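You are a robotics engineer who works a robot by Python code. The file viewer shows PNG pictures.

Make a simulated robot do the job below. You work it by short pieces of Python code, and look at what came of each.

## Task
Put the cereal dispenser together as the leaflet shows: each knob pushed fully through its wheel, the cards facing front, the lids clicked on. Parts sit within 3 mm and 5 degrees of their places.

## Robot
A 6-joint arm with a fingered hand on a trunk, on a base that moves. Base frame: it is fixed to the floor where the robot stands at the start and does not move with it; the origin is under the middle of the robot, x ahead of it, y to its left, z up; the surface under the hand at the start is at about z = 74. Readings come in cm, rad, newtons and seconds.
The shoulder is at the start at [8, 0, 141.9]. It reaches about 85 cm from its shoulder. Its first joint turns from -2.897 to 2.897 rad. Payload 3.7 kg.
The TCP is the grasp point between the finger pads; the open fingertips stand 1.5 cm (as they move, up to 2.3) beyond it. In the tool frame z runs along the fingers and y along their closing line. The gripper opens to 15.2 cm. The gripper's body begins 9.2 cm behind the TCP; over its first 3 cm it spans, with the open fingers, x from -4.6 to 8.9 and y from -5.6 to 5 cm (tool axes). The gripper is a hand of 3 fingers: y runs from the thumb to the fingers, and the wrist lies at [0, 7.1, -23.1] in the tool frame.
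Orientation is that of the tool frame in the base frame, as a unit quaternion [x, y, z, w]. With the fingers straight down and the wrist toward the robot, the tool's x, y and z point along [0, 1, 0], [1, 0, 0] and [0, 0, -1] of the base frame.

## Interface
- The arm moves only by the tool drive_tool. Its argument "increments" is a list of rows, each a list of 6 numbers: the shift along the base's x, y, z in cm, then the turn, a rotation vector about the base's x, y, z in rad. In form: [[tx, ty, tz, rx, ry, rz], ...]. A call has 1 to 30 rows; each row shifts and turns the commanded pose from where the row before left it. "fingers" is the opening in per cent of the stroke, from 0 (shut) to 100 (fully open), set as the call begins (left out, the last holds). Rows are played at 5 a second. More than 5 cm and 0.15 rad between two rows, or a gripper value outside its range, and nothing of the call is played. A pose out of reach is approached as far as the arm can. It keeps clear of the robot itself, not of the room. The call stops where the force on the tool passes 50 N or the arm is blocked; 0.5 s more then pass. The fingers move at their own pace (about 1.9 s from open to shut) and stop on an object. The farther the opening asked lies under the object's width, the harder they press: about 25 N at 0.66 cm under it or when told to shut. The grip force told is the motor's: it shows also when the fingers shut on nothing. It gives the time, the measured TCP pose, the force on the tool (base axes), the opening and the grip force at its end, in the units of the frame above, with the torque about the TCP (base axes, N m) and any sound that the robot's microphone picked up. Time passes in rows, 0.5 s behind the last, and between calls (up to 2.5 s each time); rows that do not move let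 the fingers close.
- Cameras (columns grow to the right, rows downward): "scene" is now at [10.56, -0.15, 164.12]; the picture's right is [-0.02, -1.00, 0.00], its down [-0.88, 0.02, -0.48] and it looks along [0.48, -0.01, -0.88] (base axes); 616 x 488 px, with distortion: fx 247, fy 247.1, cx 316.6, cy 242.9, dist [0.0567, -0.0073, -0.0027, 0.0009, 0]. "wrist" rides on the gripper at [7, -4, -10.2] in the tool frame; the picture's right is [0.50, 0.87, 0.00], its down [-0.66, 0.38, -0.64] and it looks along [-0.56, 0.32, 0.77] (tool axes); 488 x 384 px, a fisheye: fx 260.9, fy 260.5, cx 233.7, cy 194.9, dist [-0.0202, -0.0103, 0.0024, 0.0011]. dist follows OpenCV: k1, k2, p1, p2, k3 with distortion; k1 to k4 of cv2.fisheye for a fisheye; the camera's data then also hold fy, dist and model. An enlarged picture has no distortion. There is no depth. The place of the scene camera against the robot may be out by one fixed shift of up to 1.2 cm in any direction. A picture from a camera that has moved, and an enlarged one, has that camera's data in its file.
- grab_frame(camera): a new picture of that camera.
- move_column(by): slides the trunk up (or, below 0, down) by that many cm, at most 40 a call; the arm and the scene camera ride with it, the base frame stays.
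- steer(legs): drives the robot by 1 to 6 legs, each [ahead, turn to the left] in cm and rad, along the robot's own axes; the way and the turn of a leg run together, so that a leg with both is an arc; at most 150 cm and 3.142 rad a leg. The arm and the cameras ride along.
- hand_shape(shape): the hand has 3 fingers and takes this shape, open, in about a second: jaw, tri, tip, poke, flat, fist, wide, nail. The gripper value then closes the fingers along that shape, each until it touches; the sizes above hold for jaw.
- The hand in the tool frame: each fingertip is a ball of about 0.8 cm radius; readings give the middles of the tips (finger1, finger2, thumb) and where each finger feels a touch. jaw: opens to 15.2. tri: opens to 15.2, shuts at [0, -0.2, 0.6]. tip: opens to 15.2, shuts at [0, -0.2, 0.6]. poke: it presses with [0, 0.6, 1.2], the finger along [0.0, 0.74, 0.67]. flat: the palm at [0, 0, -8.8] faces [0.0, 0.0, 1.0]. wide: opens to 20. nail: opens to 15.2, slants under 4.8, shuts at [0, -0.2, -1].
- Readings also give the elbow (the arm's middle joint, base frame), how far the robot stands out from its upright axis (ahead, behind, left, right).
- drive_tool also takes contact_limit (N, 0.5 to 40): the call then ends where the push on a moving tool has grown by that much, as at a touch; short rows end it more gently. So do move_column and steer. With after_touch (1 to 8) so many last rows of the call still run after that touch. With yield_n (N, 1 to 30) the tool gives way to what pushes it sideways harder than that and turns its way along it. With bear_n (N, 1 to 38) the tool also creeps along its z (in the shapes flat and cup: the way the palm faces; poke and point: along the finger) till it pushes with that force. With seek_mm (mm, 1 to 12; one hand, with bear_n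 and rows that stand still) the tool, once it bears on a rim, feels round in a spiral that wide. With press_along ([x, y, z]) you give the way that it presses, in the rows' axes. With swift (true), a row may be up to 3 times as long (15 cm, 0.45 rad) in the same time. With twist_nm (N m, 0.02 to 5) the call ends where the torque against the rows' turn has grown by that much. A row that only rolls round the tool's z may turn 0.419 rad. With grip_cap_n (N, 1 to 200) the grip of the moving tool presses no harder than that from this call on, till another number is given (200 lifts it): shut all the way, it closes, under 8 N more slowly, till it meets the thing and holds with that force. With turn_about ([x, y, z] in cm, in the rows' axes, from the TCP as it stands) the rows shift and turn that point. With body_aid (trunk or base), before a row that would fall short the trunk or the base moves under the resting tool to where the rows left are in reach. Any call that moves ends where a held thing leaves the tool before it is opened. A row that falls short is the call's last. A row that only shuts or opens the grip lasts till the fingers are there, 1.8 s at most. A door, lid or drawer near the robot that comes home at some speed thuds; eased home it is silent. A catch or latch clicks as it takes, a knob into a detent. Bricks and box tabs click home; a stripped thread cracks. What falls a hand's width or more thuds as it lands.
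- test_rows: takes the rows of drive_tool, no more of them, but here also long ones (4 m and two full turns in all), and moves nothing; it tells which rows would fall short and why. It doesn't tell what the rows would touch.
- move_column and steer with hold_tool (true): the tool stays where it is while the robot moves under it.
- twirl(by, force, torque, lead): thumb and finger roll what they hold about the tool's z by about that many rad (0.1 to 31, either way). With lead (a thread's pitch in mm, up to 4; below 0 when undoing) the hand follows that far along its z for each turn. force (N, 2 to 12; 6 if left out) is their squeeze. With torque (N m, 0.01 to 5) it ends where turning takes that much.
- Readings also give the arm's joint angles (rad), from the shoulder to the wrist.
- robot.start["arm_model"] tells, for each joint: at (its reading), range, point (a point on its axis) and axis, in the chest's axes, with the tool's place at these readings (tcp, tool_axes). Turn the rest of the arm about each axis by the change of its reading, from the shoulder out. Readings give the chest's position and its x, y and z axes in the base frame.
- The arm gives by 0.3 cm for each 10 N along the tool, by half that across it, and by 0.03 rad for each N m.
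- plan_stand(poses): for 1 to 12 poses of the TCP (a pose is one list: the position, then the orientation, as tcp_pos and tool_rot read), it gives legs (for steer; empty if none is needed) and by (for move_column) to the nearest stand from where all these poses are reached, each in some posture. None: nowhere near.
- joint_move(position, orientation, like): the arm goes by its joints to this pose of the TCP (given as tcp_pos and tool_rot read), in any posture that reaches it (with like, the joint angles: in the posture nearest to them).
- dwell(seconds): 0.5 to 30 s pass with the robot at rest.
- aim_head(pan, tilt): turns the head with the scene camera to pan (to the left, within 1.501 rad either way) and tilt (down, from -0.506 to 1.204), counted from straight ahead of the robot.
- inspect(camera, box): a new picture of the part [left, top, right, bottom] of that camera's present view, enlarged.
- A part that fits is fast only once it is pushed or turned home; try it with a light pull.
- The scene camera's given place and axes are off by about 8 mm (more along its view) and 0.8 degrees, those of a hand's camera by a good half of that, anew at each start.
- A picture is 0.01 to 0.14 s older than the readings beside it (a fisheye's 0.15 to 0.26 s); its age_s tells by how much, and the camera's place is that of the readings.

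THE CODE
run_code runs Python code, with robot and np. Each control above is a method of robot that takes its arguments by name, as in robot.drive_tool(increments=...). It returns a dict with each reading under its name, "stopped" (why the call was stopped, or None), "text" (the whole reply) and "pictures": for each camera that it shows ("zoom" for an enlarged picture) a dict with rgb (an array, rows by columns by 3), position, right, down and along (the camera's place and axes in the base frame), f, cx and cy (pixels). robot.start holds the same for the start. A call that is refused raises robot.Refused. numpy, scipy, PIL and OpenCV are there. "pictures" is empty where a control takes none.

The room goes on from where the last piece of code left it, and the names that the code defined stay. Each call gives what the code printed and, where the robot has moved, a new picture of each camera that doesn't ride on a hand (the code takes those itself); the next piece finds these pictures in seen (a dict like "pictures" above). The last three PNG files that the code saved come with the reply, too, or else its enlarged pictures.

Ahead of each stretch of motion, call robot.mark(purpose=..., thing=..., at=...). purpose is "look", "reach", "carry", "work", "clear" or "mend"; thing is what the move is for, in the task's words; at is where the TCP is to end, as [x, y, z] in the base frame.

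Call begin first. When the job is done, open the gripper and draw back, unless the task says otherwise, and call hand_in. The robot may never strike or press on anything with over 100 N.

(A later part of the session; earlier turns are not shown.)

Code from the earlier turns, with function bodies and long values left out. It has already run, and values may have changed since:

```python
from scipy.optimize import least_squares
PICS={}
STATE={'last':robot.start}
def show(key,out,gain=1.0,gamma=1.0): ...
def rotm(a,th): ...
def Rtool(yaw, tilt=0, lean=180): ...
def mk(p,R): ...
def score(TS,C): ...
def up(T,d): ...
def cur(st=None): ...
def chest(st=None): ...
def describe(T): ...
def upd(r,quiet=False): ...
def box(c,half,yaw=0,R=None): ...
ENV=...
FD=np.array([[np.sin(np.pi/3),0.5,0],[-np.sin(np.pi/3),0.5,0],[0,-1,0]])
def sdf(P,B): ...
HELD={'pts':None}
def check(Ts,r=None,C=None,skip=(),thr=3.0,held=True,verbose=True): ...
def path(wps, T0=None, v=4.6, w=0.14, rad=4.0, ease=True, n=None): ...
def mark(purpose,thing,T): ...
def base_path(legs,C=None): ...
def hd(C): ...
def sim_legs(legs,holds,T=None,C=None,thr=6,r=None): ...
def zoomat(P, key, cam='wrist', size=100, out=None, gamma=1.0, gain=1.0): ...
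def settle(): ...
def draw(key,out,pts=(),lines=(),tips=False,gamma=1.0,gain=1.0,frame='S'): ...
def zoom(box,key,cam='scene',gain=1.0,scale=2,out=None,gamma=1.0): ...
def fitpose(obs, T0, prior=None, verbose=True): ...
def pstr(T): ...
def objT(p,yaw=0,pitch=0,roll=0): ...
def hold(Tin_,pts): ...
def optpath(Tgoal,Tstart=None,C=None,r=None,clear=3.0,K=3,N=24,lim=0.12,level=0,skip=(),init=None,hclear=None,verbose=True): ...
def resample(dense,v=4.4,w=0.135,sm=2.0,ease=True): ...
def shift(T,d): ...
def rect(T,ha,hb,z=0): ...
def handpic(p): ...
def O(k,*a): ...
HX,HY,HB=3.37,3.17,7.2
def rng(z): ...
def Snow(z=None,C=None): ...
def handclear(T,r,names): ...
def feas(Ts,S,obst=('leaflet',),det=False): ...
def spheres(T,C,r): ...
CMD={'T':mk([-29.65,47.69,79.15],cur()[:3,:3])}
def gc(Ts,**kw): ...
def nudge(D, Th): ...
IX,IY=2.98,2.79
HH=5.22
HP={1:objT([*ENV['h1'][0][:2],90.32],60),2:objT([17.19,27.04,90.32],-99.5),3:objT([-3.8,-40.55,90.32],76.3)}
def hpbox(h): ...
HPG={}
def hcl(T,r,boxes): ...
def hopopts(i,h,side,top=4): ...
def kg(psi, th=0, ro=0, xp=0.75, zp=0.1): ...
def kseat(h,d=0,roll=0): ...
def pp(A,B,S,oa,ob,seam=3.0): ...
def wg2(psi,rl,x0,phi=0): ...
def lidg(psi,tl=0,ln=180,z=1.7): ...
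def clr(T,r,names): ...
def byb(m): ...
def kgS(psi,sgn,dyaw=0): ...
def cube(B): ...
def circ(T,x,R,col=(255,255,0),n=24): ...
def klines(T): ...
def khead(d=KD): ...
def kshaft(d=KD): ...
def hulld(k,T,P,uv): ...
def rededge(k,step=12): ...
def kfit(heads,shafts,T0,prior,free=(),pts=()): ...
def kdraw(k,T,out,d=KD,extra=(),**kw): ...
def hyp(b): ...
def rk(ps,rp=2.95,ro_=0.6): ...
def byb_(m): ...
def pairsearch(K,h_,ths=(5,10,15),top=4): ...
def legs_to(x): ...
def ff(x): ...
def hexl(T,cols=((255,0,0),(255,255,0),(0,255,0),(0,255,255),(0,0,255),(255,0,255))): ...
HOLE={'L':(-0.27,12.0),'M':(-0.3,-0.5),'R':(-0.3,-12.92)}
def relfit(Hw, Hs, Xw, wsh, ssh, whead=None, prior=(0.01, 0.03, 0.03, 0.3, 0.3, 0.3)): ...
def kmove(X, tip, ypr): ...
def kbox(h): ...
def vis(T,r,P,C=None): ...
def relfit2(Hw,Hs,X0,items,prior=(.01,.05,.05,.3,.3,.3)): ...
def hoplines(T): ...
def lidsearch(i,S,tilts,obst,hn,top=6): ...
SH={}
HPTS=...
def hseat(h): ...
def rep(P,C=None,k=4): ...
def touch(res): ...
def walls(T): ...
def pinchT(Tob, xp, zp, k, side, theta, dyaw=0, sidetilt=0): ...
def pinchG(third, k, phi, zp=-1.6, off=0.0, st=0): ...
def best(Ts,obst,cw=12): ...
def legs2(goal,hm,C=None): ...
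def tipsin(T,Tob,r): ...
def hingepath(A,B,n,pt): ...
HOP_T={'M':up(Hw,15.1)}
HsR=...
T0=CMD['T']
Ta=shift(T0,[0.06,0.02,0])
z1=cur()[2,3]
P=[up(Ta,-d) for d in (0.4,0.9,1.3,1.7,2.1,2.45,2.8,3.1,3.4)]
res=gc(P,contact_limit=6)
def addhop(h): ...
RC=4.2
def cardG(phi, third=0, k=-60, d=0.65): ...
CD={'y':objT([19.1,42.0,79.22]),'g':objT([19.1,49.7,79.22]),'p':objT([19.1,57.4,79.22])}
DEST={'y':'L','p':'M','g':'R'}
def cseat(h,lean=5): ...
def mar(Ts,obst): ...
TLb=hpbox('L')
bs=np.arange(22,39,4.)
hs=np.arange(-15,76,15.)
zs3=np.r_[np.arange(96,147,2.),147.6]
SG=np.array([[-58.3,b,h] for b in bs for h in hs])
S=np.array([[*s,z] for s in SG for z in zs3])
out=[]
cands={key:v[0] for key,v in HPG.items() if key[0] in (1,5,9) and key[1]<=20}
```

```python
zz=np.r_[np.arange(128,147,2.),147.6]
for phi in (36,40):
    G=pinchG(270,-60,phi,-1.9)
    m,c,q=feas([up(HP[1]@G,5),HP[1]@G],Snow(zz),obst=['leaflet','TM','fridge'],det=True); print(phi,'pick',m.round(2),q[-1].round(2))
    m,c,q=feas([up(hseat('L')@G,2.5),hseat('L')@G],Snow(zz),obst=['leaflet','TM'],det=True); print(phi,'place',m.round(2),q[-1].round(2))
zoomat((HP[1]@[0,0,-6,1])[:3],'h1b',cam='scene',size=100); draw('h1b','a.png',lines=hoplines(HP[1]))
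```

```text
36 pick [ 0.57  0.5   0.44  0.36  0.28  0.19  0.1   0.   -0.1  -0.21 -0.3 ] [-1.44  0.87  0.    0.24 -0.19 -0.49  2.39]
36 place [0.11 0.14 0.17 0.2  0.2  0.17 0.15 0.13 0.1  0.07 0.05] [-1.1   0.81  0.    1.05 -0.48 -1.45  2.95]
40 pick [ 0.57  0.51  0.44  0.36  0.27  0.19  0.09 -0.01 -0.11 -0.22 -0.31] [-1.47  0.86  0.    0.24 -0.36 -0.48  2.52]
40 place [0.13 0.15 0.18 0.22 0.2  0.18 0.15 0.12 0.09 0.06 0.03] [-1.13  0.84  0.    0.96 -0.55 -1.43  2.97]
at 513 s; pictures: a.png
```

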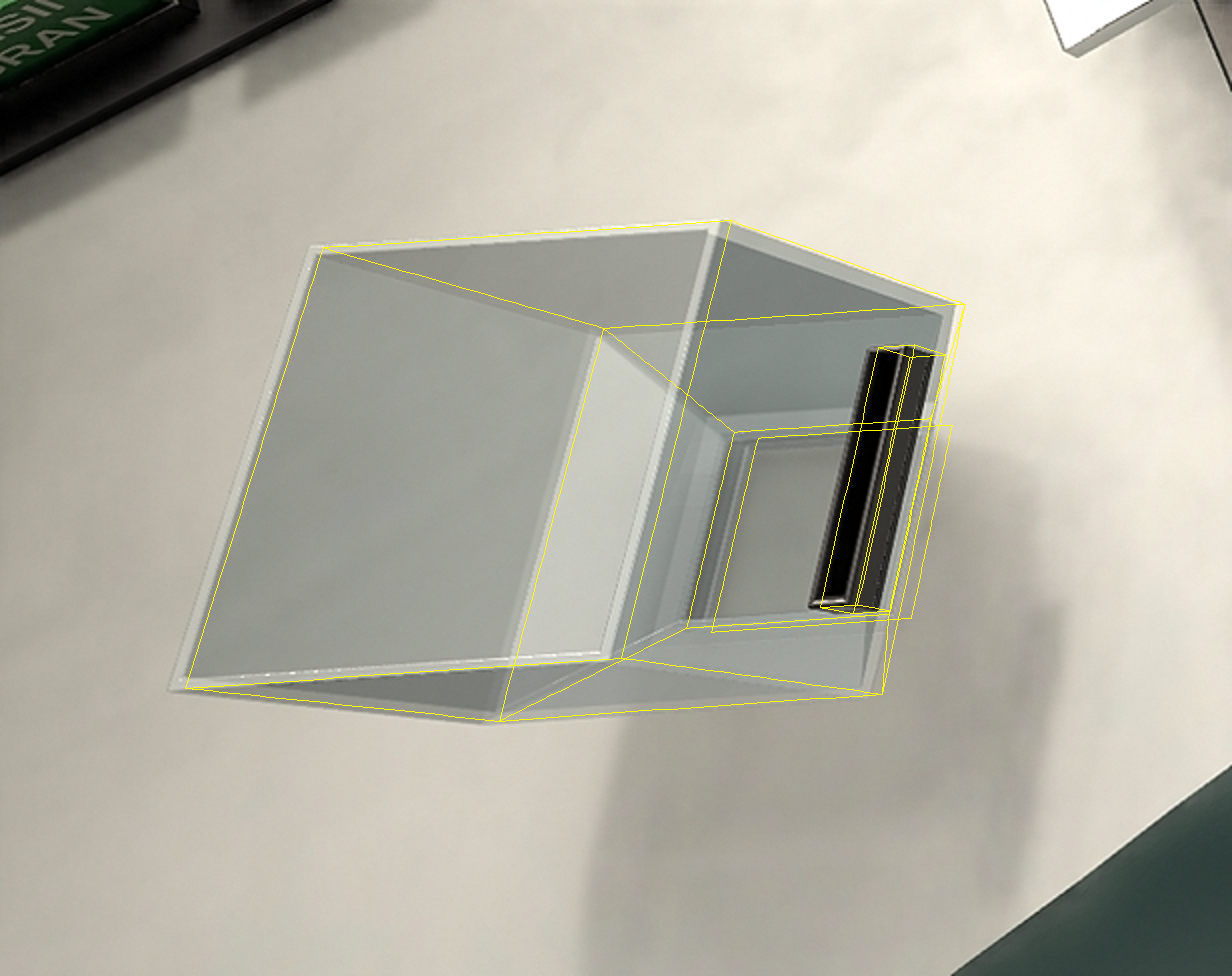

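```python
G1=pinchG(270,-60,38,-1.9); Tg=HP[1]@G1
T0=CMD['T']; rise=[T0]*3+[up(T0,0.5),up(T0,2.2),up(T0,4.8)]
Thold=shift(Tg,[0,-4,15])
D=optpath(Thold,Tstart=rise[-1],r=7.9,clear=3.5,K=4,lim=0.14,elb=0.7); P=resample(D); check(P,r=7.9,thr=6)
for T in P[::3]+[P[-1]]: print(describe(T),round(score(T,chest())[0],2))
C=chest(); lg=[[0,float(np.radians(89-hd(C)))],[26.5,0],[0,float(np.radians(20-89))]]
Te,Ce=sim_legs(lg,[True]*3,T=Thold,r=7.9)
check(rise,r=10.0,skip=('TR',),thr=4)
```

```text
n=13 min margin 0.32 at 3 q=[-0.914  0.648  0.     1.633 -0.263 -1.69   2.361] maxjump 0.08 end q=[-1.4    0.643  0.     1.209 -0.103 -1.218  2.207] clear: {'TM': (3.46, 'fing2', 1), 'TR': (2.59, 'fing1', 0)}
p=[  0.4  -12.67 115.42] psi=-147.5 tilt=39.7 lean=90 0.36
p=[ -0.19  -0.66 116.67] psi=-133.3 tilt=38.5 lean=106 0.32
p=[ -1.91  10.85 113.3 ] psi=-117.2 tilt=38.2 lean=121 0.42
p=[ -4.04  21.96 108.78] psi=-101.0 tilt=38.0 lean=138 0.63
p=[ -5.88  29.35 105.98] psi=-90.0 tilt=38.0 lean=150 0.69
p=[ -5.88  29.35 105.98] psi=-90.0 tilt=38.0 lean=150 0.69
n=30 min margin 0.39 at 26 q=[ 0.691  0.182  0.     1.977  0.373 -1.62   1.509] maxjump 0.25 end q=[ 0.251  0.147  0.     2.025  0.332 -1.61   1.575] clear: {}
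end p=[ -5.88  29.35 105.98] psi=-90.0 tilt=38.0 lean=150 [-58.205  23.92  147.666] 20.000004800129222
n=6 min margin 0.38 at 5 q=[-0.65   0.657  0.     1.522 -0.303 -1.625  2.397] maxjump 0.07 end q=[-0.65   0.657  0.     1.522 -0.303 -1.625  2.397] clear: {'TM': (2.69, 'fing1', 0), 'CR': (4.0, 'fing1', 2)}
at 513 s; pictures: none, as the robot has not moved
```

```python
mark('clear','right hopper',rise[-1])
res=gc(rise,r=7.8)
if not res['stopped']:
    mark('reach','last hopper',Tg)
    res=gc(P)
    zoomat([-0.3,-7,101],'MRdone',cam='scene',size=110); draw('MRdone','a.png',lines=hoplines(up(HsR,15.1)))
    if not res['stopped']:
        res=upd(robot.steer(legs=[lg[0]],hold_tool=True))
        C=chest()
        def f(x):
            E=base_path([[x[0],x[1]]],C)[-1]; return E[:2,3]-[-58.2,24]
        s=least_squares(f,[26,0]); leg=[float(s.x[0]),float(s.x[1])]; hend=hd(C)+np.degrees(leg[1]); print(leg,hend)
        if not res['stopped'] and abs(leg[1])<0.35:
            res=upd(robot.steer(legs=[leg,[0,float(np.radians(21-hend))]],hold_tool=True)); settle(); CMD['T']=cur()
            zoomat((HP[1]@[0,0,-4,1])[:3],'h1c',size=200); draw('h1c','b.png',lines=hoplines(HP[1]))
```

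```text
t=517.0 p=[  0.13 -14.94 114.66] psi=-150.1 tilt=40.1 lean=87 F=[0.2 0.3 0.7] M=[0.04 0.01 0.01] w=14.02 g=0.0 stop=None
   q [-0.649, 0.654, 0.0, 1.527, -0.302, -1.627, 2.395] base [-58.8  -2.6 147.6] -32.3 tips [[6.7, 3.92, 0.63], [-6.81, 3.96, 0.53], [0.0, -7.8, 0.63]] ["joints allow a turn about the tool's z of: [0.524, -0.873]", 'stops so far: 3']
   meas-cmd [-0.08  0.05 -0.05] [-0.04 -0.1   0.04]
t=520.1 p=[ -6.21  29.52 105.94] psi=-89.8 tilt=38.1 lean=150 F=[-0.1  0.2 -0.4] M=[0.01 0.01 0.  ] w=14.02 g=0.1 stop=None
   q [-1.405, 0.639, 0.0, 1.218, -0.105, -1.223, 2.211] base [-58.8  -2.6 147.6] -32.3 tips [[6.7, 3.92, 0.63], [-6.81, 3.96, 0.53], [0.0, -7.8, 0.63]] ["joints allow a turn about the tool's z of: [0.524, -1.222]", 'stops so far: 3']
   meas-cmd [-0.33  0.17 -0.04] [-0.08 -0.12  0.16]
t=537.2 p=[ -5.51  28.27 106.09] psi=-91.3 tilt=37.8 lean=149 F=[-1.3 -0.1  0.3] M=[ 0.02  0.01 -0.01] w=14.02 g=0.1 stop=None
   q [1.0, 0.546, 0.0, 1.388, 0.079, -1.299, 1.925] base [-58.8  -2.7 147.6] 87.8 tips [[6.7, 3.92, 0.63], [-6.81, 3.96, 0.53], [0.0, -7.8, 0.63]] ['stops so far: 3']
[26.679030717589754, 0.035309808210758846] 89.77763920172572
t=552.9 p=[ -5.76  29.61 106.05] psi=-90.2 tilt=37.8 lean=150 F=[-0.4  0.1 -0.1] M=[0.   0.02 0.04] w=14.02 g=0.0 stop=None
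   q [0.295, 0.155, 0.0, 2.014, 0.335, -1.611, 1.574] base [-58.1  24.  147.6] 22.2 tips [[6.7, 3.92, 0.63], [-6.81, 3.96, 0.53], [0.0, -7.8, 0.63]] ['stops so far: 3']
at 553 s; pictures: scene, a.png, b.png
```

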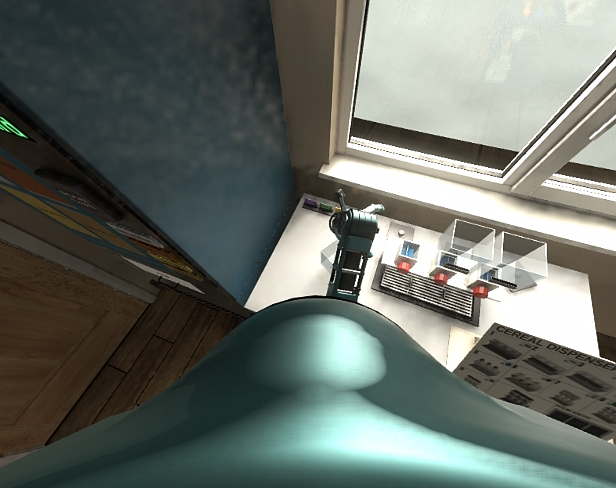

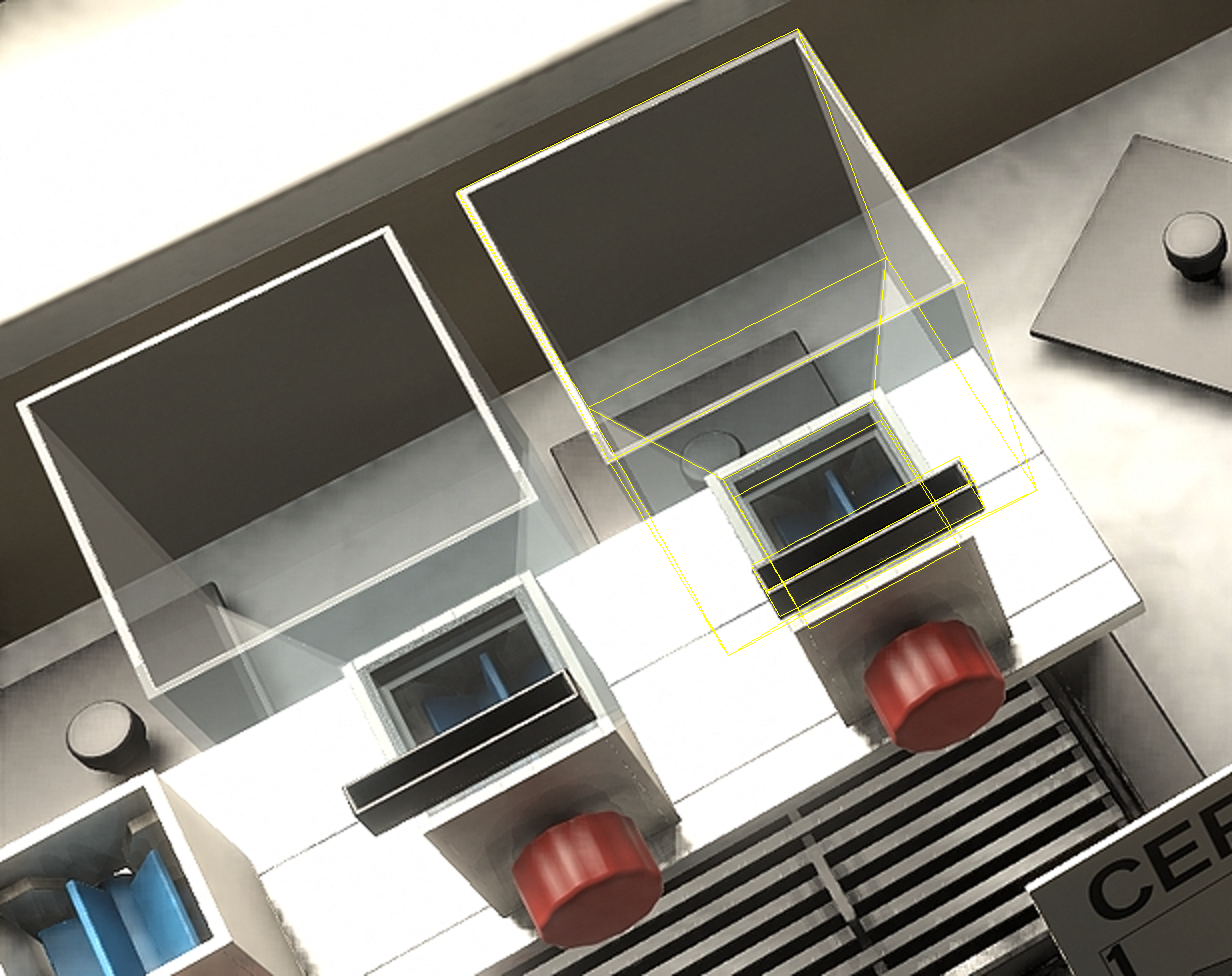

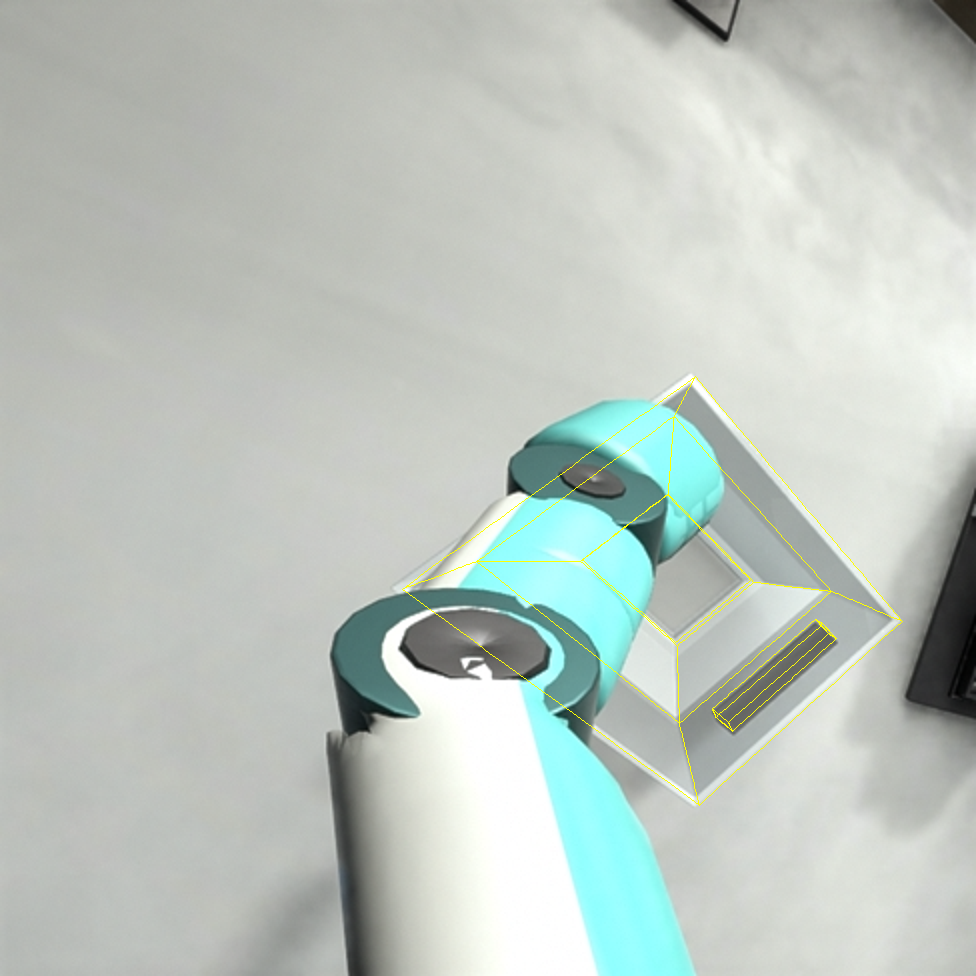

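```python
T1=fitpose(O('h1c',((692,373),[HH,-HH,0]),((902,620),[-HH,-HH,0]),((697,807),[-HH,HH,0]),((392,585),[HH,HH,0])),HP[1],[0.002,0.002,1,3,3,0.15]); HP[1]=T1
zoomat([*HOLE['L'],92.5],'top3L',cam='scene',size=48); draw('top3L','b.png',lines=rect(SH['L'],HX,HY)+rect(SH['L'],IX,IY))
Dn=T1@G1; Th=handpic(PICS['h1c']); Tc=nudge(Dn,Th); P=path([up(Tc,5),Tc],T0=CMD['T'],v=2.6)
m,_,_=check(P,r=7.7,skip=('h1',),thr=4); W4=walls(T1)
print([round(min((sdf(spheres(T,None,7.7)[0][:,:3],B)-spheres(T,None,7.7)[0][:,3]).min() for B in W4),2) for T in P])
if m>0.12:
    mark('reach','last hopper',Dn)
    res=gc(P,hold=1)
    zoomat((T1@[0,0,-4,1])[:3],'h1d',size=300); draw('h1d','a.png',lines=hoplines(T1),tips=True)
    Th=handpic(PICS['h1d']); print([(np.linalg.inv(T1)@Th@[*t,1])[:3].round(2) for t in res['fingertips']])
```

```text
fit p=[-7.83 34.64 90.52] yaw=59.84 pitch=0.00 roll=0.01 res [0.7, 1.1, 2.3, 2.0] sd deg [0.11 0.11 0.24] cm [0.03 0.03 0.09]
n=8 min margin 0.44 at 0 q=[ 0.279  0.136  0.     1.99   0.328 -1.567  1.572] maxjump 0.09 end q=[ 0.172  0.08   0.     1.532  0.31  -1.044  1.507] clear: {}
[np.float64(10.64), np.float64(8.38), np.float64(6.17), np.float64(4.03), np.float64(2.04), np.float64(0.6), np.float64(0.53), np.float64(0.32)]
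t=555.4 p=[-5.78 33.48 91.  ] psi=-90.1 tilt=37.8 lean=150 F=[ 0.9 -0.7  0.3] M=[-0.03 -0.02 -0.02] w=14.02 g=0.0 stop=None
   q [0.175, 0.087, 0.0, 1.522, 0.312, -1.044, 1.503] base [-58.   24.  147.6] 22.2 tips [[6.7, 3.92, 0.63], [-6.81, 3.96, 0.53], [0.0, -7.8, 0.63]] ["joints allow a turn about the tool's z of: [0.873, -5.061]", 'stops so far: 3']
   meas-cmd [ 0.14 -0.1  -0.16] [0.01 0.22 0.03]
[array([-0.13, -8.75,  4.93]), array([-6.93,  0.54, -2.14]), array([ 6.66,  0.47, -2.23])]
at 555 s; pictures: scene, b.png, a.png
```

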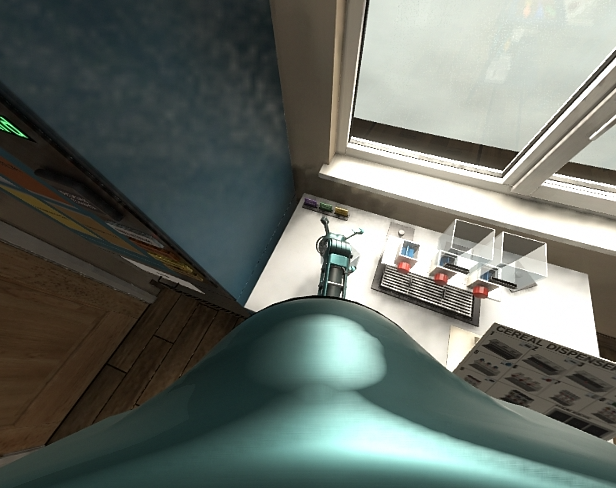

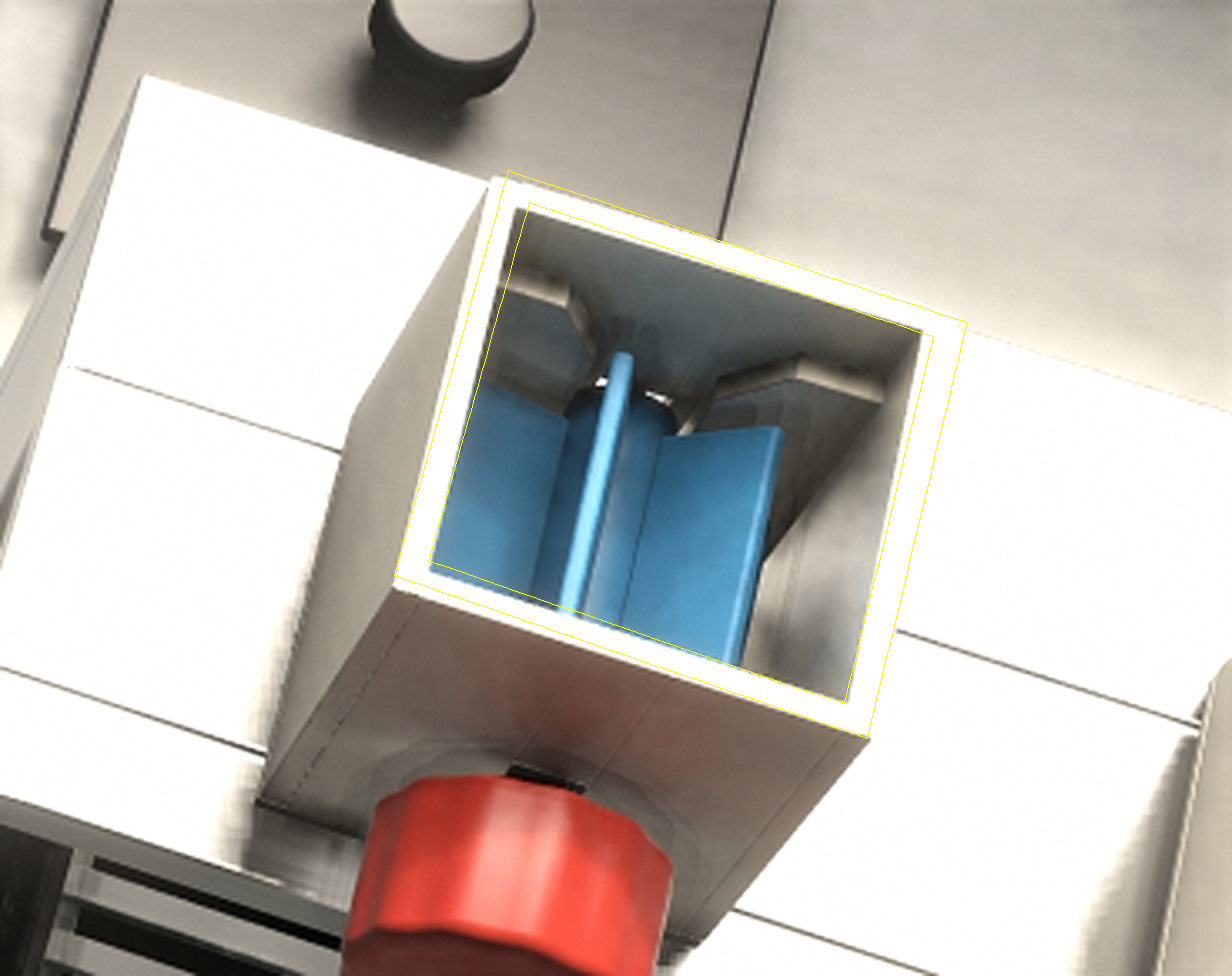

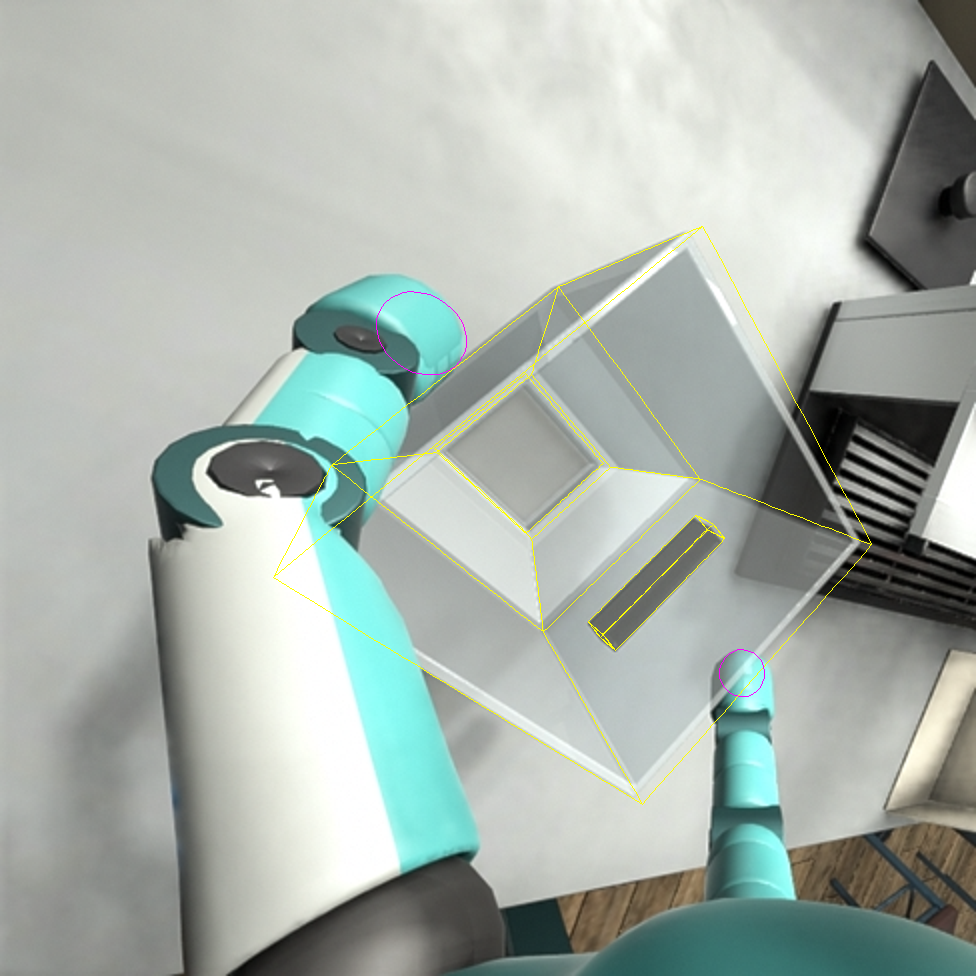

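```python
import inspect as _i
print(list(ENV.keys()))
print(describe(cur()), describe(CMD['T']))
```

```text
(Tgoal, Tstart=None, C=None, r=None, clear=3.0, K=3, N=24, lim=0.12, level=0, skip=(), init=None, hclear=None, verbose=True, elb=0.7)
['table', 'base', 'top', 'back', 'fridge', 'sill', 'wall', 'leaflet', 'leaffoot', 'h1', 'cards', 'l1', 'l2', 'l3', 'prop', 'trayF', 'trayB', 'trayL', 'trayR', 'tabL', 'tabR', 'grille', 'HM', 'HL', 'l1k', 'l2k', 'l3k', 'HR', 'cord', 'wall2', 'chair', 'prop2', 'KR', 'KM', 'KL', 'TM', 'CM', 'TR', 'CR']
p=[-5.78 33.48 91.  ] psi=-90.1 tilt=37.8 lean=150 p=[-5.92 33.58 91.16] psi=-90.1 tilt=38.0 lean=150
at 555 s; pictures: none, as the robot has not moved
```

```python
zoom([0,0,488,384],'h1e',cam='wrist')
draw('h1e','a.png',lines=hoplines(up(HP[1],-0.3)),tips=True)
zoomat(HP[1][:3,3]-[0,0,5],'h1s',cam='scene',size=200)
draw('h1s','b.png',lines=hoplines(HP[1]))
print(tipsin(cur(),up(HP[1],-0.3),7.8), STATE['last']['fingertips'])
print(pstr(np.linalg.inv(HP[1])@G1) if G1 is not None else None)
```

```text
[array([ 0.03, -8.89,  5.08]), array([-6.74,  0.35, -2.08]), array([ 6.77,  0.37, -2.09])] [[6.7, 3.92, 0.63], [-6.81, 3.96, 0.53], [0.0, -7.8, 0.63]]
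p=[-28.   -25.34 -89.86] yaw=-113.62 pitch=-32.23 roll=158.67
at 555 s; pictures: a.png, b.png
```

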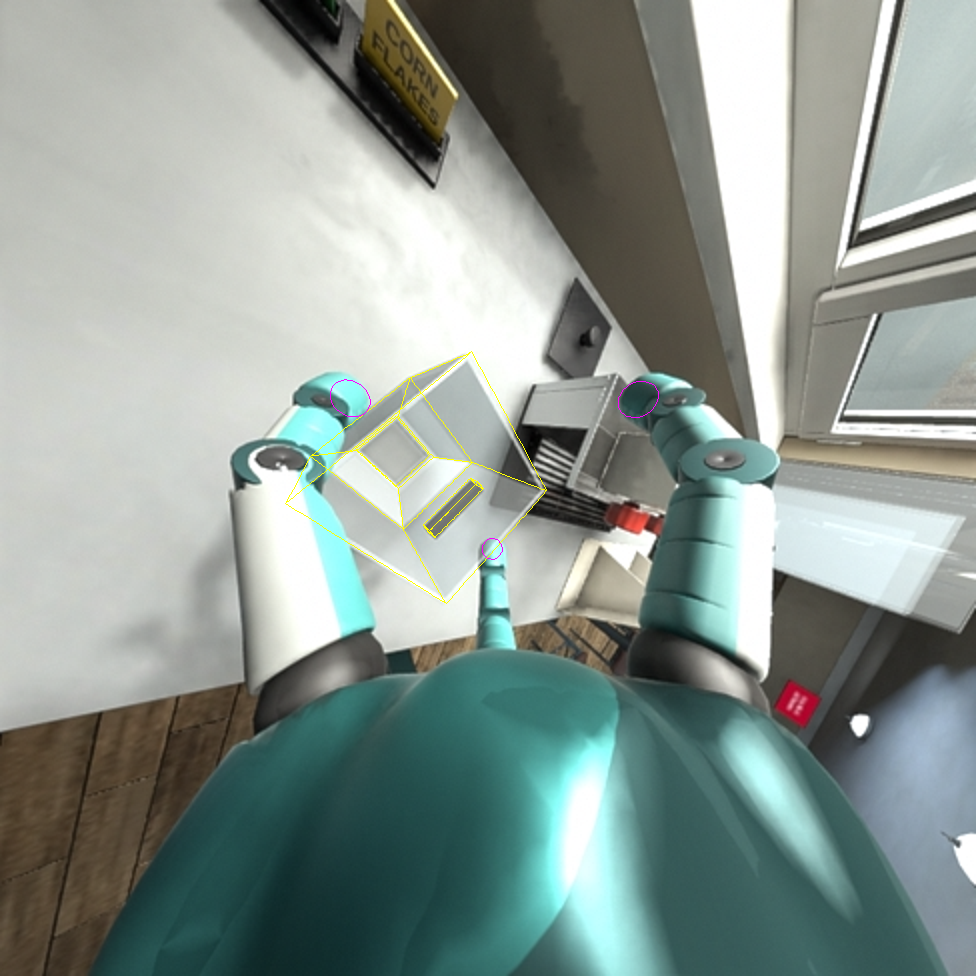

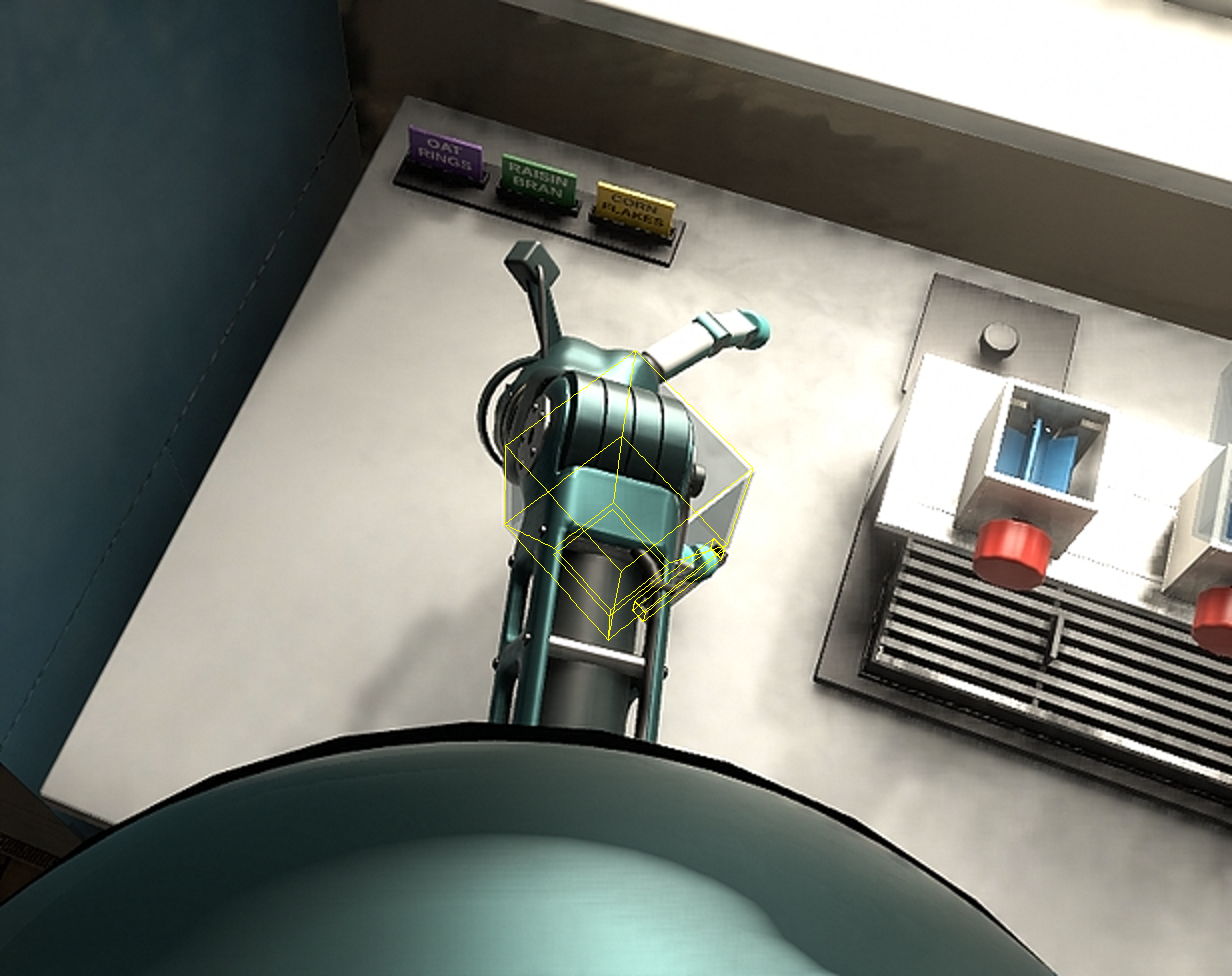

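```python
mark('reach','hopper (left)',CMD['T'])
res=gc([CMD['T']]*26,fingers=0,grip_cap_n=16)
print(touch(res))
zoom([0,0,488,384],'h1f',cam='wrist')
draw('h1f','a.png',lines=hoplines(up(HP[1],-0.3)),tips=True)
```

```text
t=561.9 p=[-5.79 33.46 90.97] psi=-90.1 tilt=37.8 lean=150 F=[-0.5 -0.4 -0.8] M=[-0.04 -0.    0.03] w=8.08 g=15.6 stop=None
   q [0.175, 0.087, 0.0, 1.522, 0.312, -1.044, 1.503] base [-58.   24.  147.6] 22.2 tips [[-1.15, -0.58, -0.52], [-6.2, 3.61, 0.62], [-0.09, -6.3, 0.6]] ['mean force: [-0.05, 0.12, -0.05]', 'touch: [-, [-5.86, 3.17, 0.59], [-0.35, -5.91, 0.5]]', "joints allow a turn about the tool's z of: [0.873, -5.061]", 'stops so far: 3']
   meas-cmd [ 0.14 -0.13 -0.19] [0.01 0.22 0.03]
 [-, [-5.86, 3.17, 0.59], [-0.35, -5.91, 0.5]]
at 562 s; pictures: scene, a.png
```

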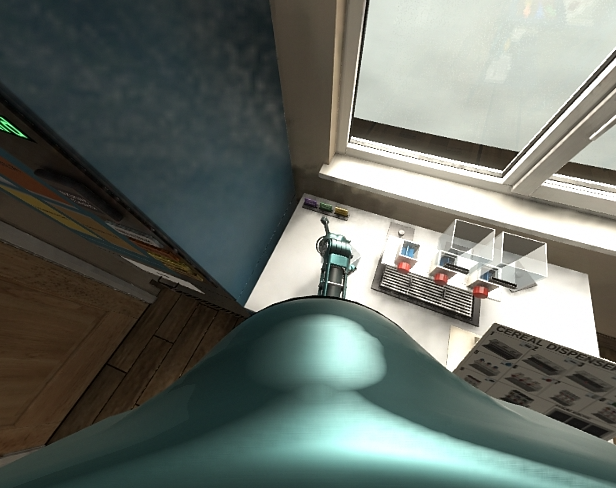

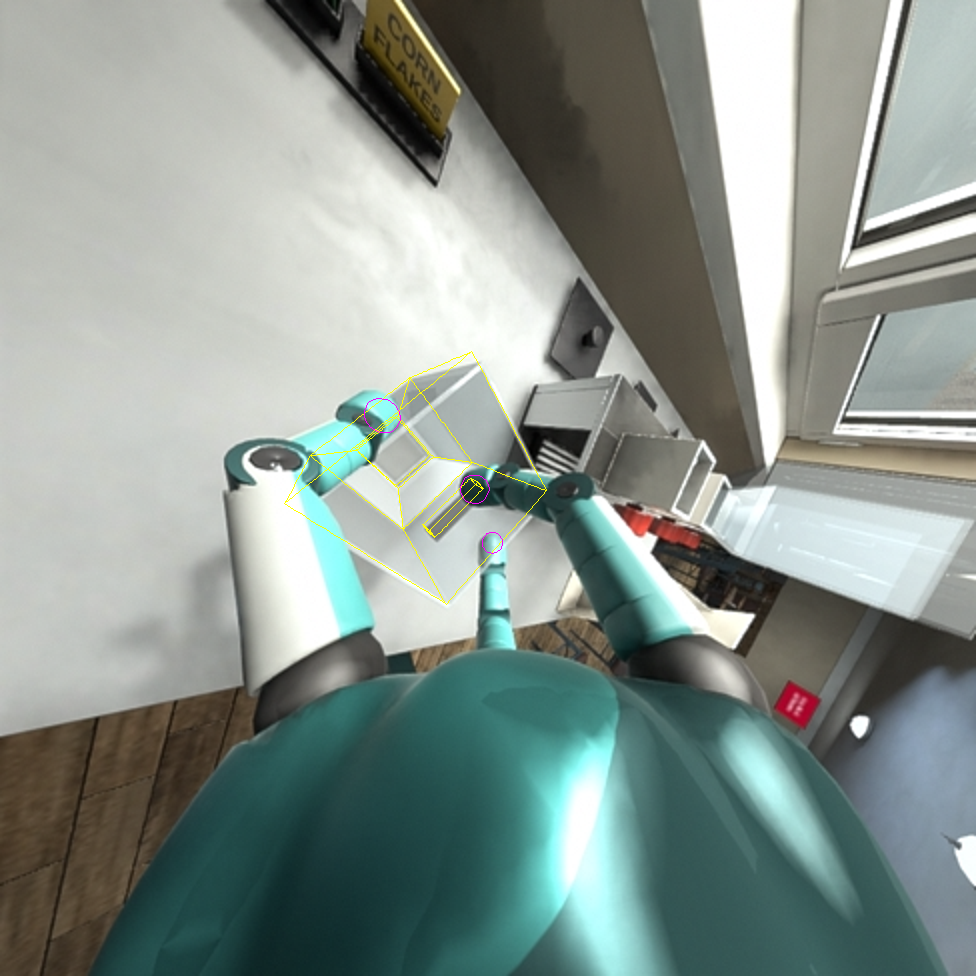

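```python
zoom([130,150,300,320],'h1g',cam='wrist')
draw('h1g','a.png',lines=hoplines(up(HP[1],-0.3)),tips=True)
show('h1g','b.png')
print(pstr(HP[1]), pstr(hseat('L')))
Gn=np.linalg.inv(up(HP[1],-0.3))@handpic(PICS['h1g'])
print(describe(hseat('L')@Gn), score(hseat('L')@Gn,chest()))
```

```text
p=[-7.83 34.64 90.52] yaw=59.84 pitch=0.00 roll=0.01 p=[ -0.33  11.92 109.35] yaw=-1.61 pitch=-0.02 roll=0.02
p=[ -0.51   9.68 110.29] psi=-151.5 tilt=37.7 lean=88 (np.float64(0.5122355377129175), array([ 0.519,  0.538,  0.   ,  1.577, -0.156, -1.495,  2.273]))
at 562 s; pictures: a.png, b.png
```

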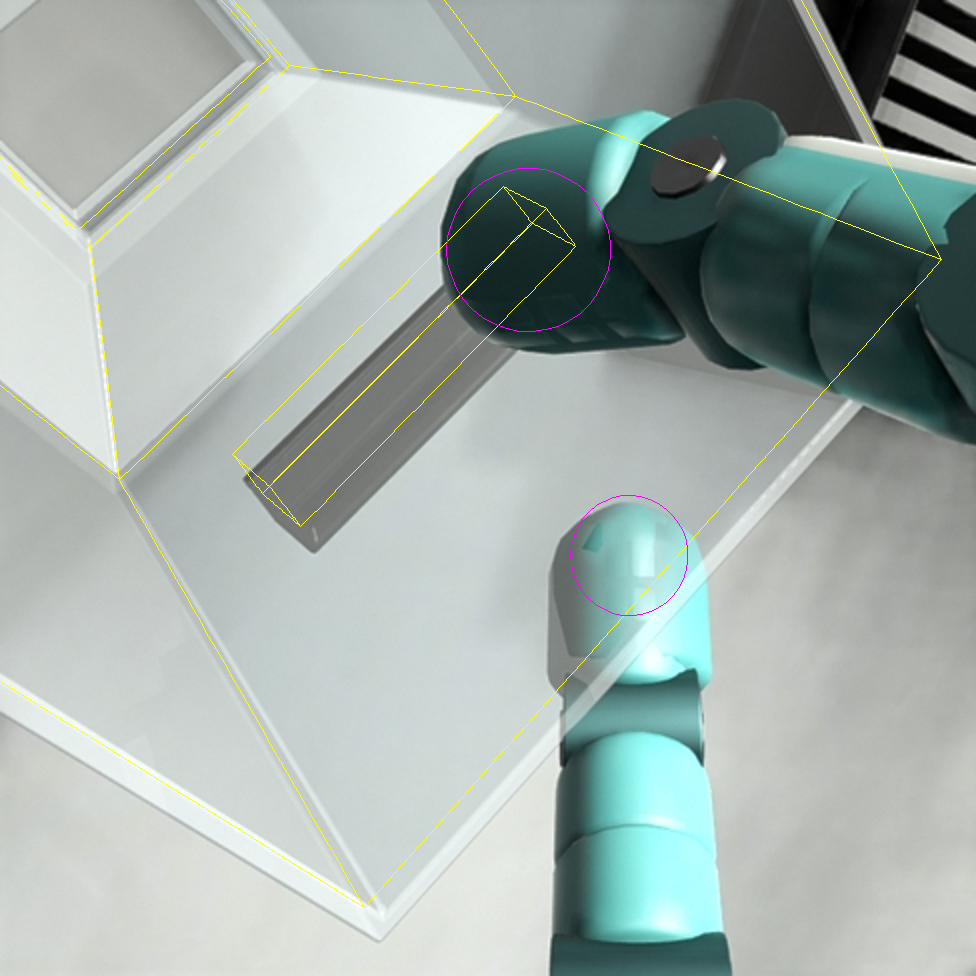

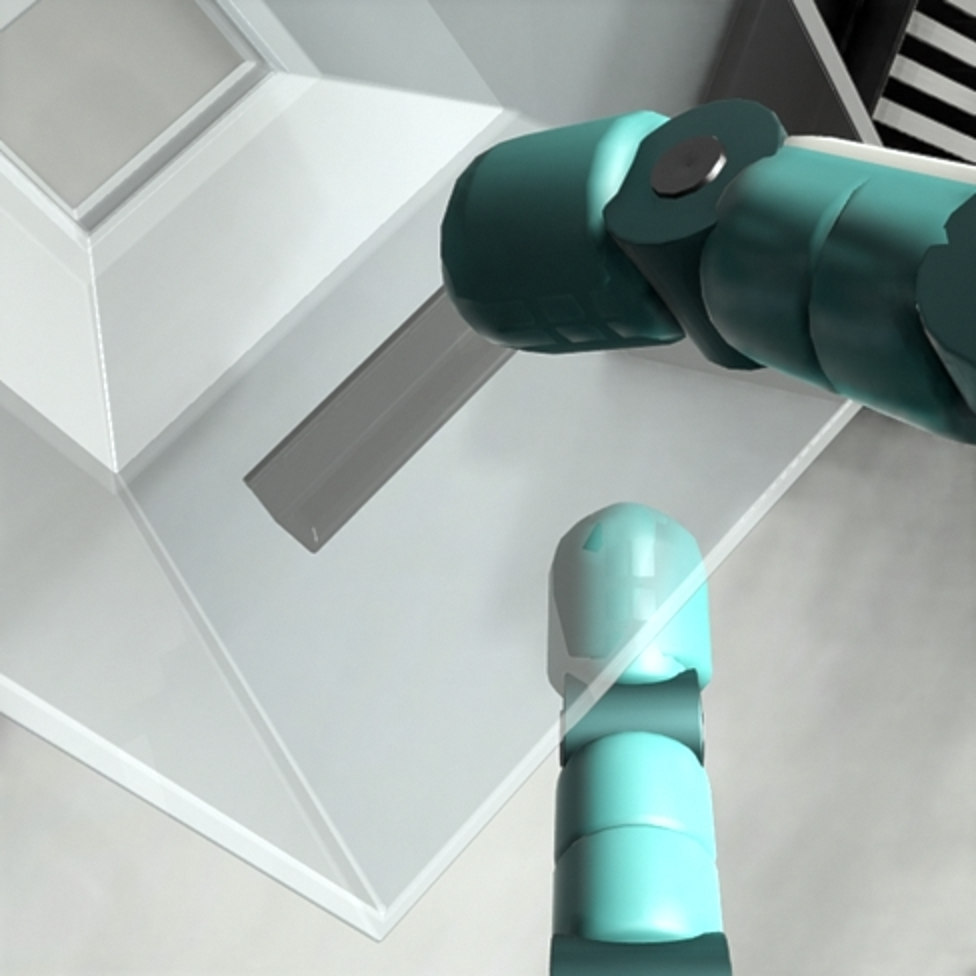

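```python
Tn=up(HP[1],-0.3)
Gn=np.linalg.inv(Tn)@handpic(PICS['h1g'])
hold(np.linalg.inv(Gn),HPTS)
h1box=ENV.pop('h1')
Tgoal=up(hseat('L')@Gn,2.6)
Ta=up(cur(),4.0)
P=optpath(Tgoal,Tstart=Ta,r=6.8,clear=1.3,level=5,K=3)
print(type(P),len(P))
check(P,r=6.8); rep(P,k=2)
```

```text
<class 'list'> 121
n=121 min margin 0.38 at 102 q=[ 0.423  0.519  0.     1.733 -0.115 -1.624  2.209] maxjump 0.01 end q=[ 0.519  0.572  0.     1.623 -0.156 -1.574  2.261] clear: {'top*': (2.79, 'held', 58), 'HL*': (1.17, 'held', 97), 'TM*': (1.78, 'held', 120)}
length 32.1
   p=[-5.79 33.46 94.97] psi=-90.1 tilt=37.8 lean=150 0.76 obj tilt 0 [-7.7 34.7 77.8]
   p=[-5.64 33.11 95.34] psi=-91.1 tilt=37.8 lean=149 0.77 obj tilt 0 [-7.5 34.4 78.2]
   p=[-5.49 32.77 95.7 ] psi=-92.1 tilt=37.7 lean=148 0.78 obj tilt 0 [-7.3 34.1 78.6]
   p=[-5.35 32.42 96.07] psi=-93.1 tilt=37.7 lean=147 0.78 obj tilt 0 [-7.2 33.8 78.9]
   p=[-5.21 32.08 96.44] psi=-94.1 tilt=37.7 lean=146 0.78 obj tilt 0 [-7.  33.4 79.3]
   p=[-5.07 31.74 96.8 ] psi=-95.1 tilt=37.7 lean=145 0.77 obj tilt 0 [-6.8 33.1 79.7]
   p=[-4.94 31.4  97.17] psi=-96.1 tilt=37.7 lean=144 0.76 obj tilt 0 [-6.7 32.8 80. ]
   p=[-4.8  31.06 97.53] psi=-97.1 tilt=37.7 lean=143 0.76 obj tilt 0 [-6.5 32.5 80.4]
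   p=[-4.67 30.72 97.9 ] psi=-98.1 tilt=37.7 lean=142 0.75 obj tilt 0 [-6.4 32.2 80.8]
   p=[-4.54 30.38 98.27] psi=-99.1 tilt=37.7 lean=141 0.74 obj tilt 0 [-6.2 31.9 81.1]
   p=[-4.41 30.04 98.63] psi=-100.1 tilt=37.7 lean=140 0.73 obj tilt 0 [-6.1 31.6 81.5]
   p=[-4.28 29.7  99.  ] psi=-101.2 tilt=37.7 lean=139 0.72 obj tilt 0 [-5.9 31.3 81.9]
   p=[-4.16 29.37 99.37] psi=-102.2 tilt=37.7 lean=138 0.71 obj tilt 0 [-5.7 31.  82.2]
   p=[-4.04 29.03 99.74] psi=-103.2 tilt=37.7 lean=137 0.7 obj tilt 0 [-5.6 30.6 82.6]
   p=[ -3.91  28.7  100.11] psi=-104.2 tilt=37.7 lean=136 0.69 obj tilt 0 [-5.4 30.3 83. ]
   p=[ -3.79  28.36 100.48] psi=-105.3 tilt=37.7 lean=135 0.68 obj tilt 0 [-5.3 30.  83.3]
   p=[ -3.68  28.03 100.85] psi=-106.3 tilt=37.7 lean=134 0.67 obj tilt 0 [-5.2 29.7 83.7]
   p=[ -3.56  27.7  101.22] psi=-107.3 tilt=37.7 lean=132 0.66 obj tilt 0 [-5.  29.4 84.1]
   p=[ -3.44  27.36 101.59] psi=-108.3 tilt=37.7 lean=131 0.65 obj tilt 0 [-4.9 29.1 84.5]
   p=[ -3.33  27.03 101.97] psi=-109.4 tilt=37.7 lean=130 0.64 obj tilt 0 [-4.7 28.8 84.8]
   p=[ -3.22  26.7  102.34] psi=-110.4 tilt=37.7 lean=129 0.63 obj tilt 0 [-4.6 28.5 85.2]
   p=[ -3.1   26.37 102.72] psi=-111.5 tilt=37.7 lean=128 0.62 obj tilt 0 [-4.4 28.2 85.6]
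   p=[ -2.99  26.04 103.1 ] psi=-112.5 tilt=37.7 lean=127 0.61 obj tilt 0 [-4.3 27.9 86. ]
   p=[ -2.88  25.71 103.48] psi=-113.5 tilt=37.7 lean=126 0.6 obj tilt 0 [-4.1 27.6 86.3]
   p=[ -2.78  25.38 103.86] psi=-114.6 tilt=37.7 lean=125 0.59 obj tilt 0 [-4.  27.3 86.7]
   p=[ -2.67  25.05 104.25] psi=-115.6 tilt=37.7 lean=124 0.58 obj tilt 0 [-3.9 27.  87.1]
   p=[ -2.57  24.72 104.64] psi=-116.6 tilt=37.7 lean=123 0.57 obj tilt 0 [-3.7 26.7 87.5]
   p=[ -2.46  24.39 105.02] psi=-117.7 tilt=37.7 lean=122 0.56 obj tilt 0 [-3.6 26.3 87.9]
   p=[ -2.36  24.07 105.42] psi=-118.7 tilt=37.7 lean=121 0.55 obj tilt 0 [-3.4 26.  88.3]
   p=[ -2.26  23.74 105.81] psi=-119.8 tilt=37.7 lean=120 0.54 obj tilt 0 [-3.3 25.7 88.7]
   p=[ -2.16  23.41 106.21] psi=-120.8 tilt=37.7 lean=119 0.53 obj tilt 0 [-3.2 25.4 89.1]
   p=[ -2.06  23.08 106.61] psi=-121.8 tilt=37.7 lean=118 0.52 obj tilt 0 [-3.  25.1 89.5]
   p=[ -1.96  22.75 107.01] psi=-122.9 tilt=37.7 lean=117 0.51 obj tilt 0 [-2.9 24.8 89.9]
   p=[ -1.87  22.41 107.41] psi=-123.9 tilt=37.7 lean=116 0.5 obj tilt 0 [-2.8 24.5 90.3]
   p=[ -1.78  22.08 107.81] psi=-124.9 tilt=37.7 lean=115 0.49 obj tilt 0 [-2.6 24.2 90.7]
   p=[ -1.69  21.74 108.2 ] psi=-126.0 tilt=37.6 lean=114 0.48 obj tilt 0 [-2.5 23.9 91.1]
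   p=[ -1.6   21.4  108.59] psi=-127.0 tilt=37.6 lean=113 0.47 obj tilt 0 [-2.4 23.5 91.5]
   p=[ -1.51  21.05 108.98] psi=-128.0 tilt=37.6 lean=112 0.46 obj tilt 0 [-2.3 23.2 91.8]
   p=[ -1.43  20.7  109.36] psi=-129.1 tilt=37.6 lean=111 0.45 obj tilt 0 [-2.1 22.9 92.2]
   p=[ -1.35  20.34 109.73] psi=-130.1 tilt=37.6 lean=110 0.44 obj tilt 0 [-2.  22.5 92.6]
   p=[ -1.28  19.98 110.1 ] psi=-131.1 tilt=37.5 lean=109 0.43 obj tilt 0 [-1.9 22.2 93. ]
   p=[ -1.2   19.61 110.45] psi=-132.2 tilt=37.5 lean=108 0.43 obj tilt 0 [-1.8 21.8 93.3]
   p=[ -1.13  19.23 110.79] psi=-133.2 tilt=37.5 lean=107 0.42 obj tilt 0 [-1.7 21.5 93.7]
   p=[ -1.07  18.84 111.11] psi=-134.3 tilt=37.5 lean=106 0.41 obj tilt 0 [-1.6 21.1 94. ]
   p=[ -1.    18.43 111.42] psi=-135.3 tilt=37.4 lean=105 0.4 obj tilt 0 [-1.5 20.7 94.3]
   p=[ -0.94  18.02 111.71] psi=-136.3 tilt=37.4 lean=104 0.4 obj tilt 0 [-1.4 20.3 94.6]
   p=[ -0.88  17.59 111.98] psi=-137.4 tilt=37.4 lean=103 0.39 obj tilt 0 [-1.3 19.9 94.9]
   p=[ -0.82  17.15 112.24] psi=-138.4 tilt=37.4 lean=101 0.39 obj tilt 0 [-1.2 19.5 95.1]
   p=[ -0.77  16.7  112.47] psi=-139.4 tilt=37.4 lean=100 0.39 obj tilt 0 [-1.1 19.  95.3]
   p=[ -0.72  16.23 112.68] psi=-140.5 tilt=37.4 lean=99 0.38 obj tilt 0 [-1.  18.6 95.6]
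   p=[ -0.67  15.74 112.86] psi=-141.5 tilt=37.4 lean=98 0.38 obj tilt 0 [-0.9 18.1 95.7]
   p=[ -0.63  15.24 113.02] psi=-142.5 tilt=37.4 lean=97 0.38 obj tilt 0 [-0.8 17.6 95.9]
   p=[ -0.59  14.71 113.14] psi=-143.5 tilt=37.4 lean=96 0.38 obj tilt 0 [-0.7 17.1 96. ]
   p=[ -0.55  14.17 113.24] psi=-144.6 tilt=37.4 lean=95 0.39 obj tilt 0 [-0.6 16.5 96.1]
   p=[ -0.52  13.6  113.3 ] psi=-145.6 tilt=37.4 lean=94 0.39 obj tilt 0 [-0.6 15.9 96.2]
   p=[ -0.5   13.01 113.33] psi=-146.6 tilt=37.4 lean=93 0.39 obj tilt 0 [-0.5 15.3 96.2]
   p=[ -0.48  12.4  113.33] psi=-147.6 tilt=37.5 lean=92 0.4 obj tilt 0 [-0.4 14.7 96.2]
   p=[ -0.47  11.76 113.28] psi=-148.6 tilt=37.5 lean=91 0.4 obj tilt 0 [-0.4 14.1 96.1]
   p=[ -0.47  11.09 113.19] psi=-149.6 tilt=37.6 lean=90 0.41 obj tilt 0 [-0.4 13.4 96.1]
   p=[ -0.48  10.4  113.07] psi=-150.6 tilt=37.6 lean=89 0.42 obj tilt 0 [-0.3 12.7 95.9]
   p=[ -0.51   9.68 112.89] psi=-151.5 tilt=37.7 lean=88 0.43 obj tilt 0 [-0.3 11.9 95.8]
   p=[ -0.51   9.68 112.89] psi=-151.5 tilt=37.7 lean=88 0.43 obj tilt 0 [-0.3 11.9 95.8]
at 562 s; pictures: none, as the robot has not moved
```

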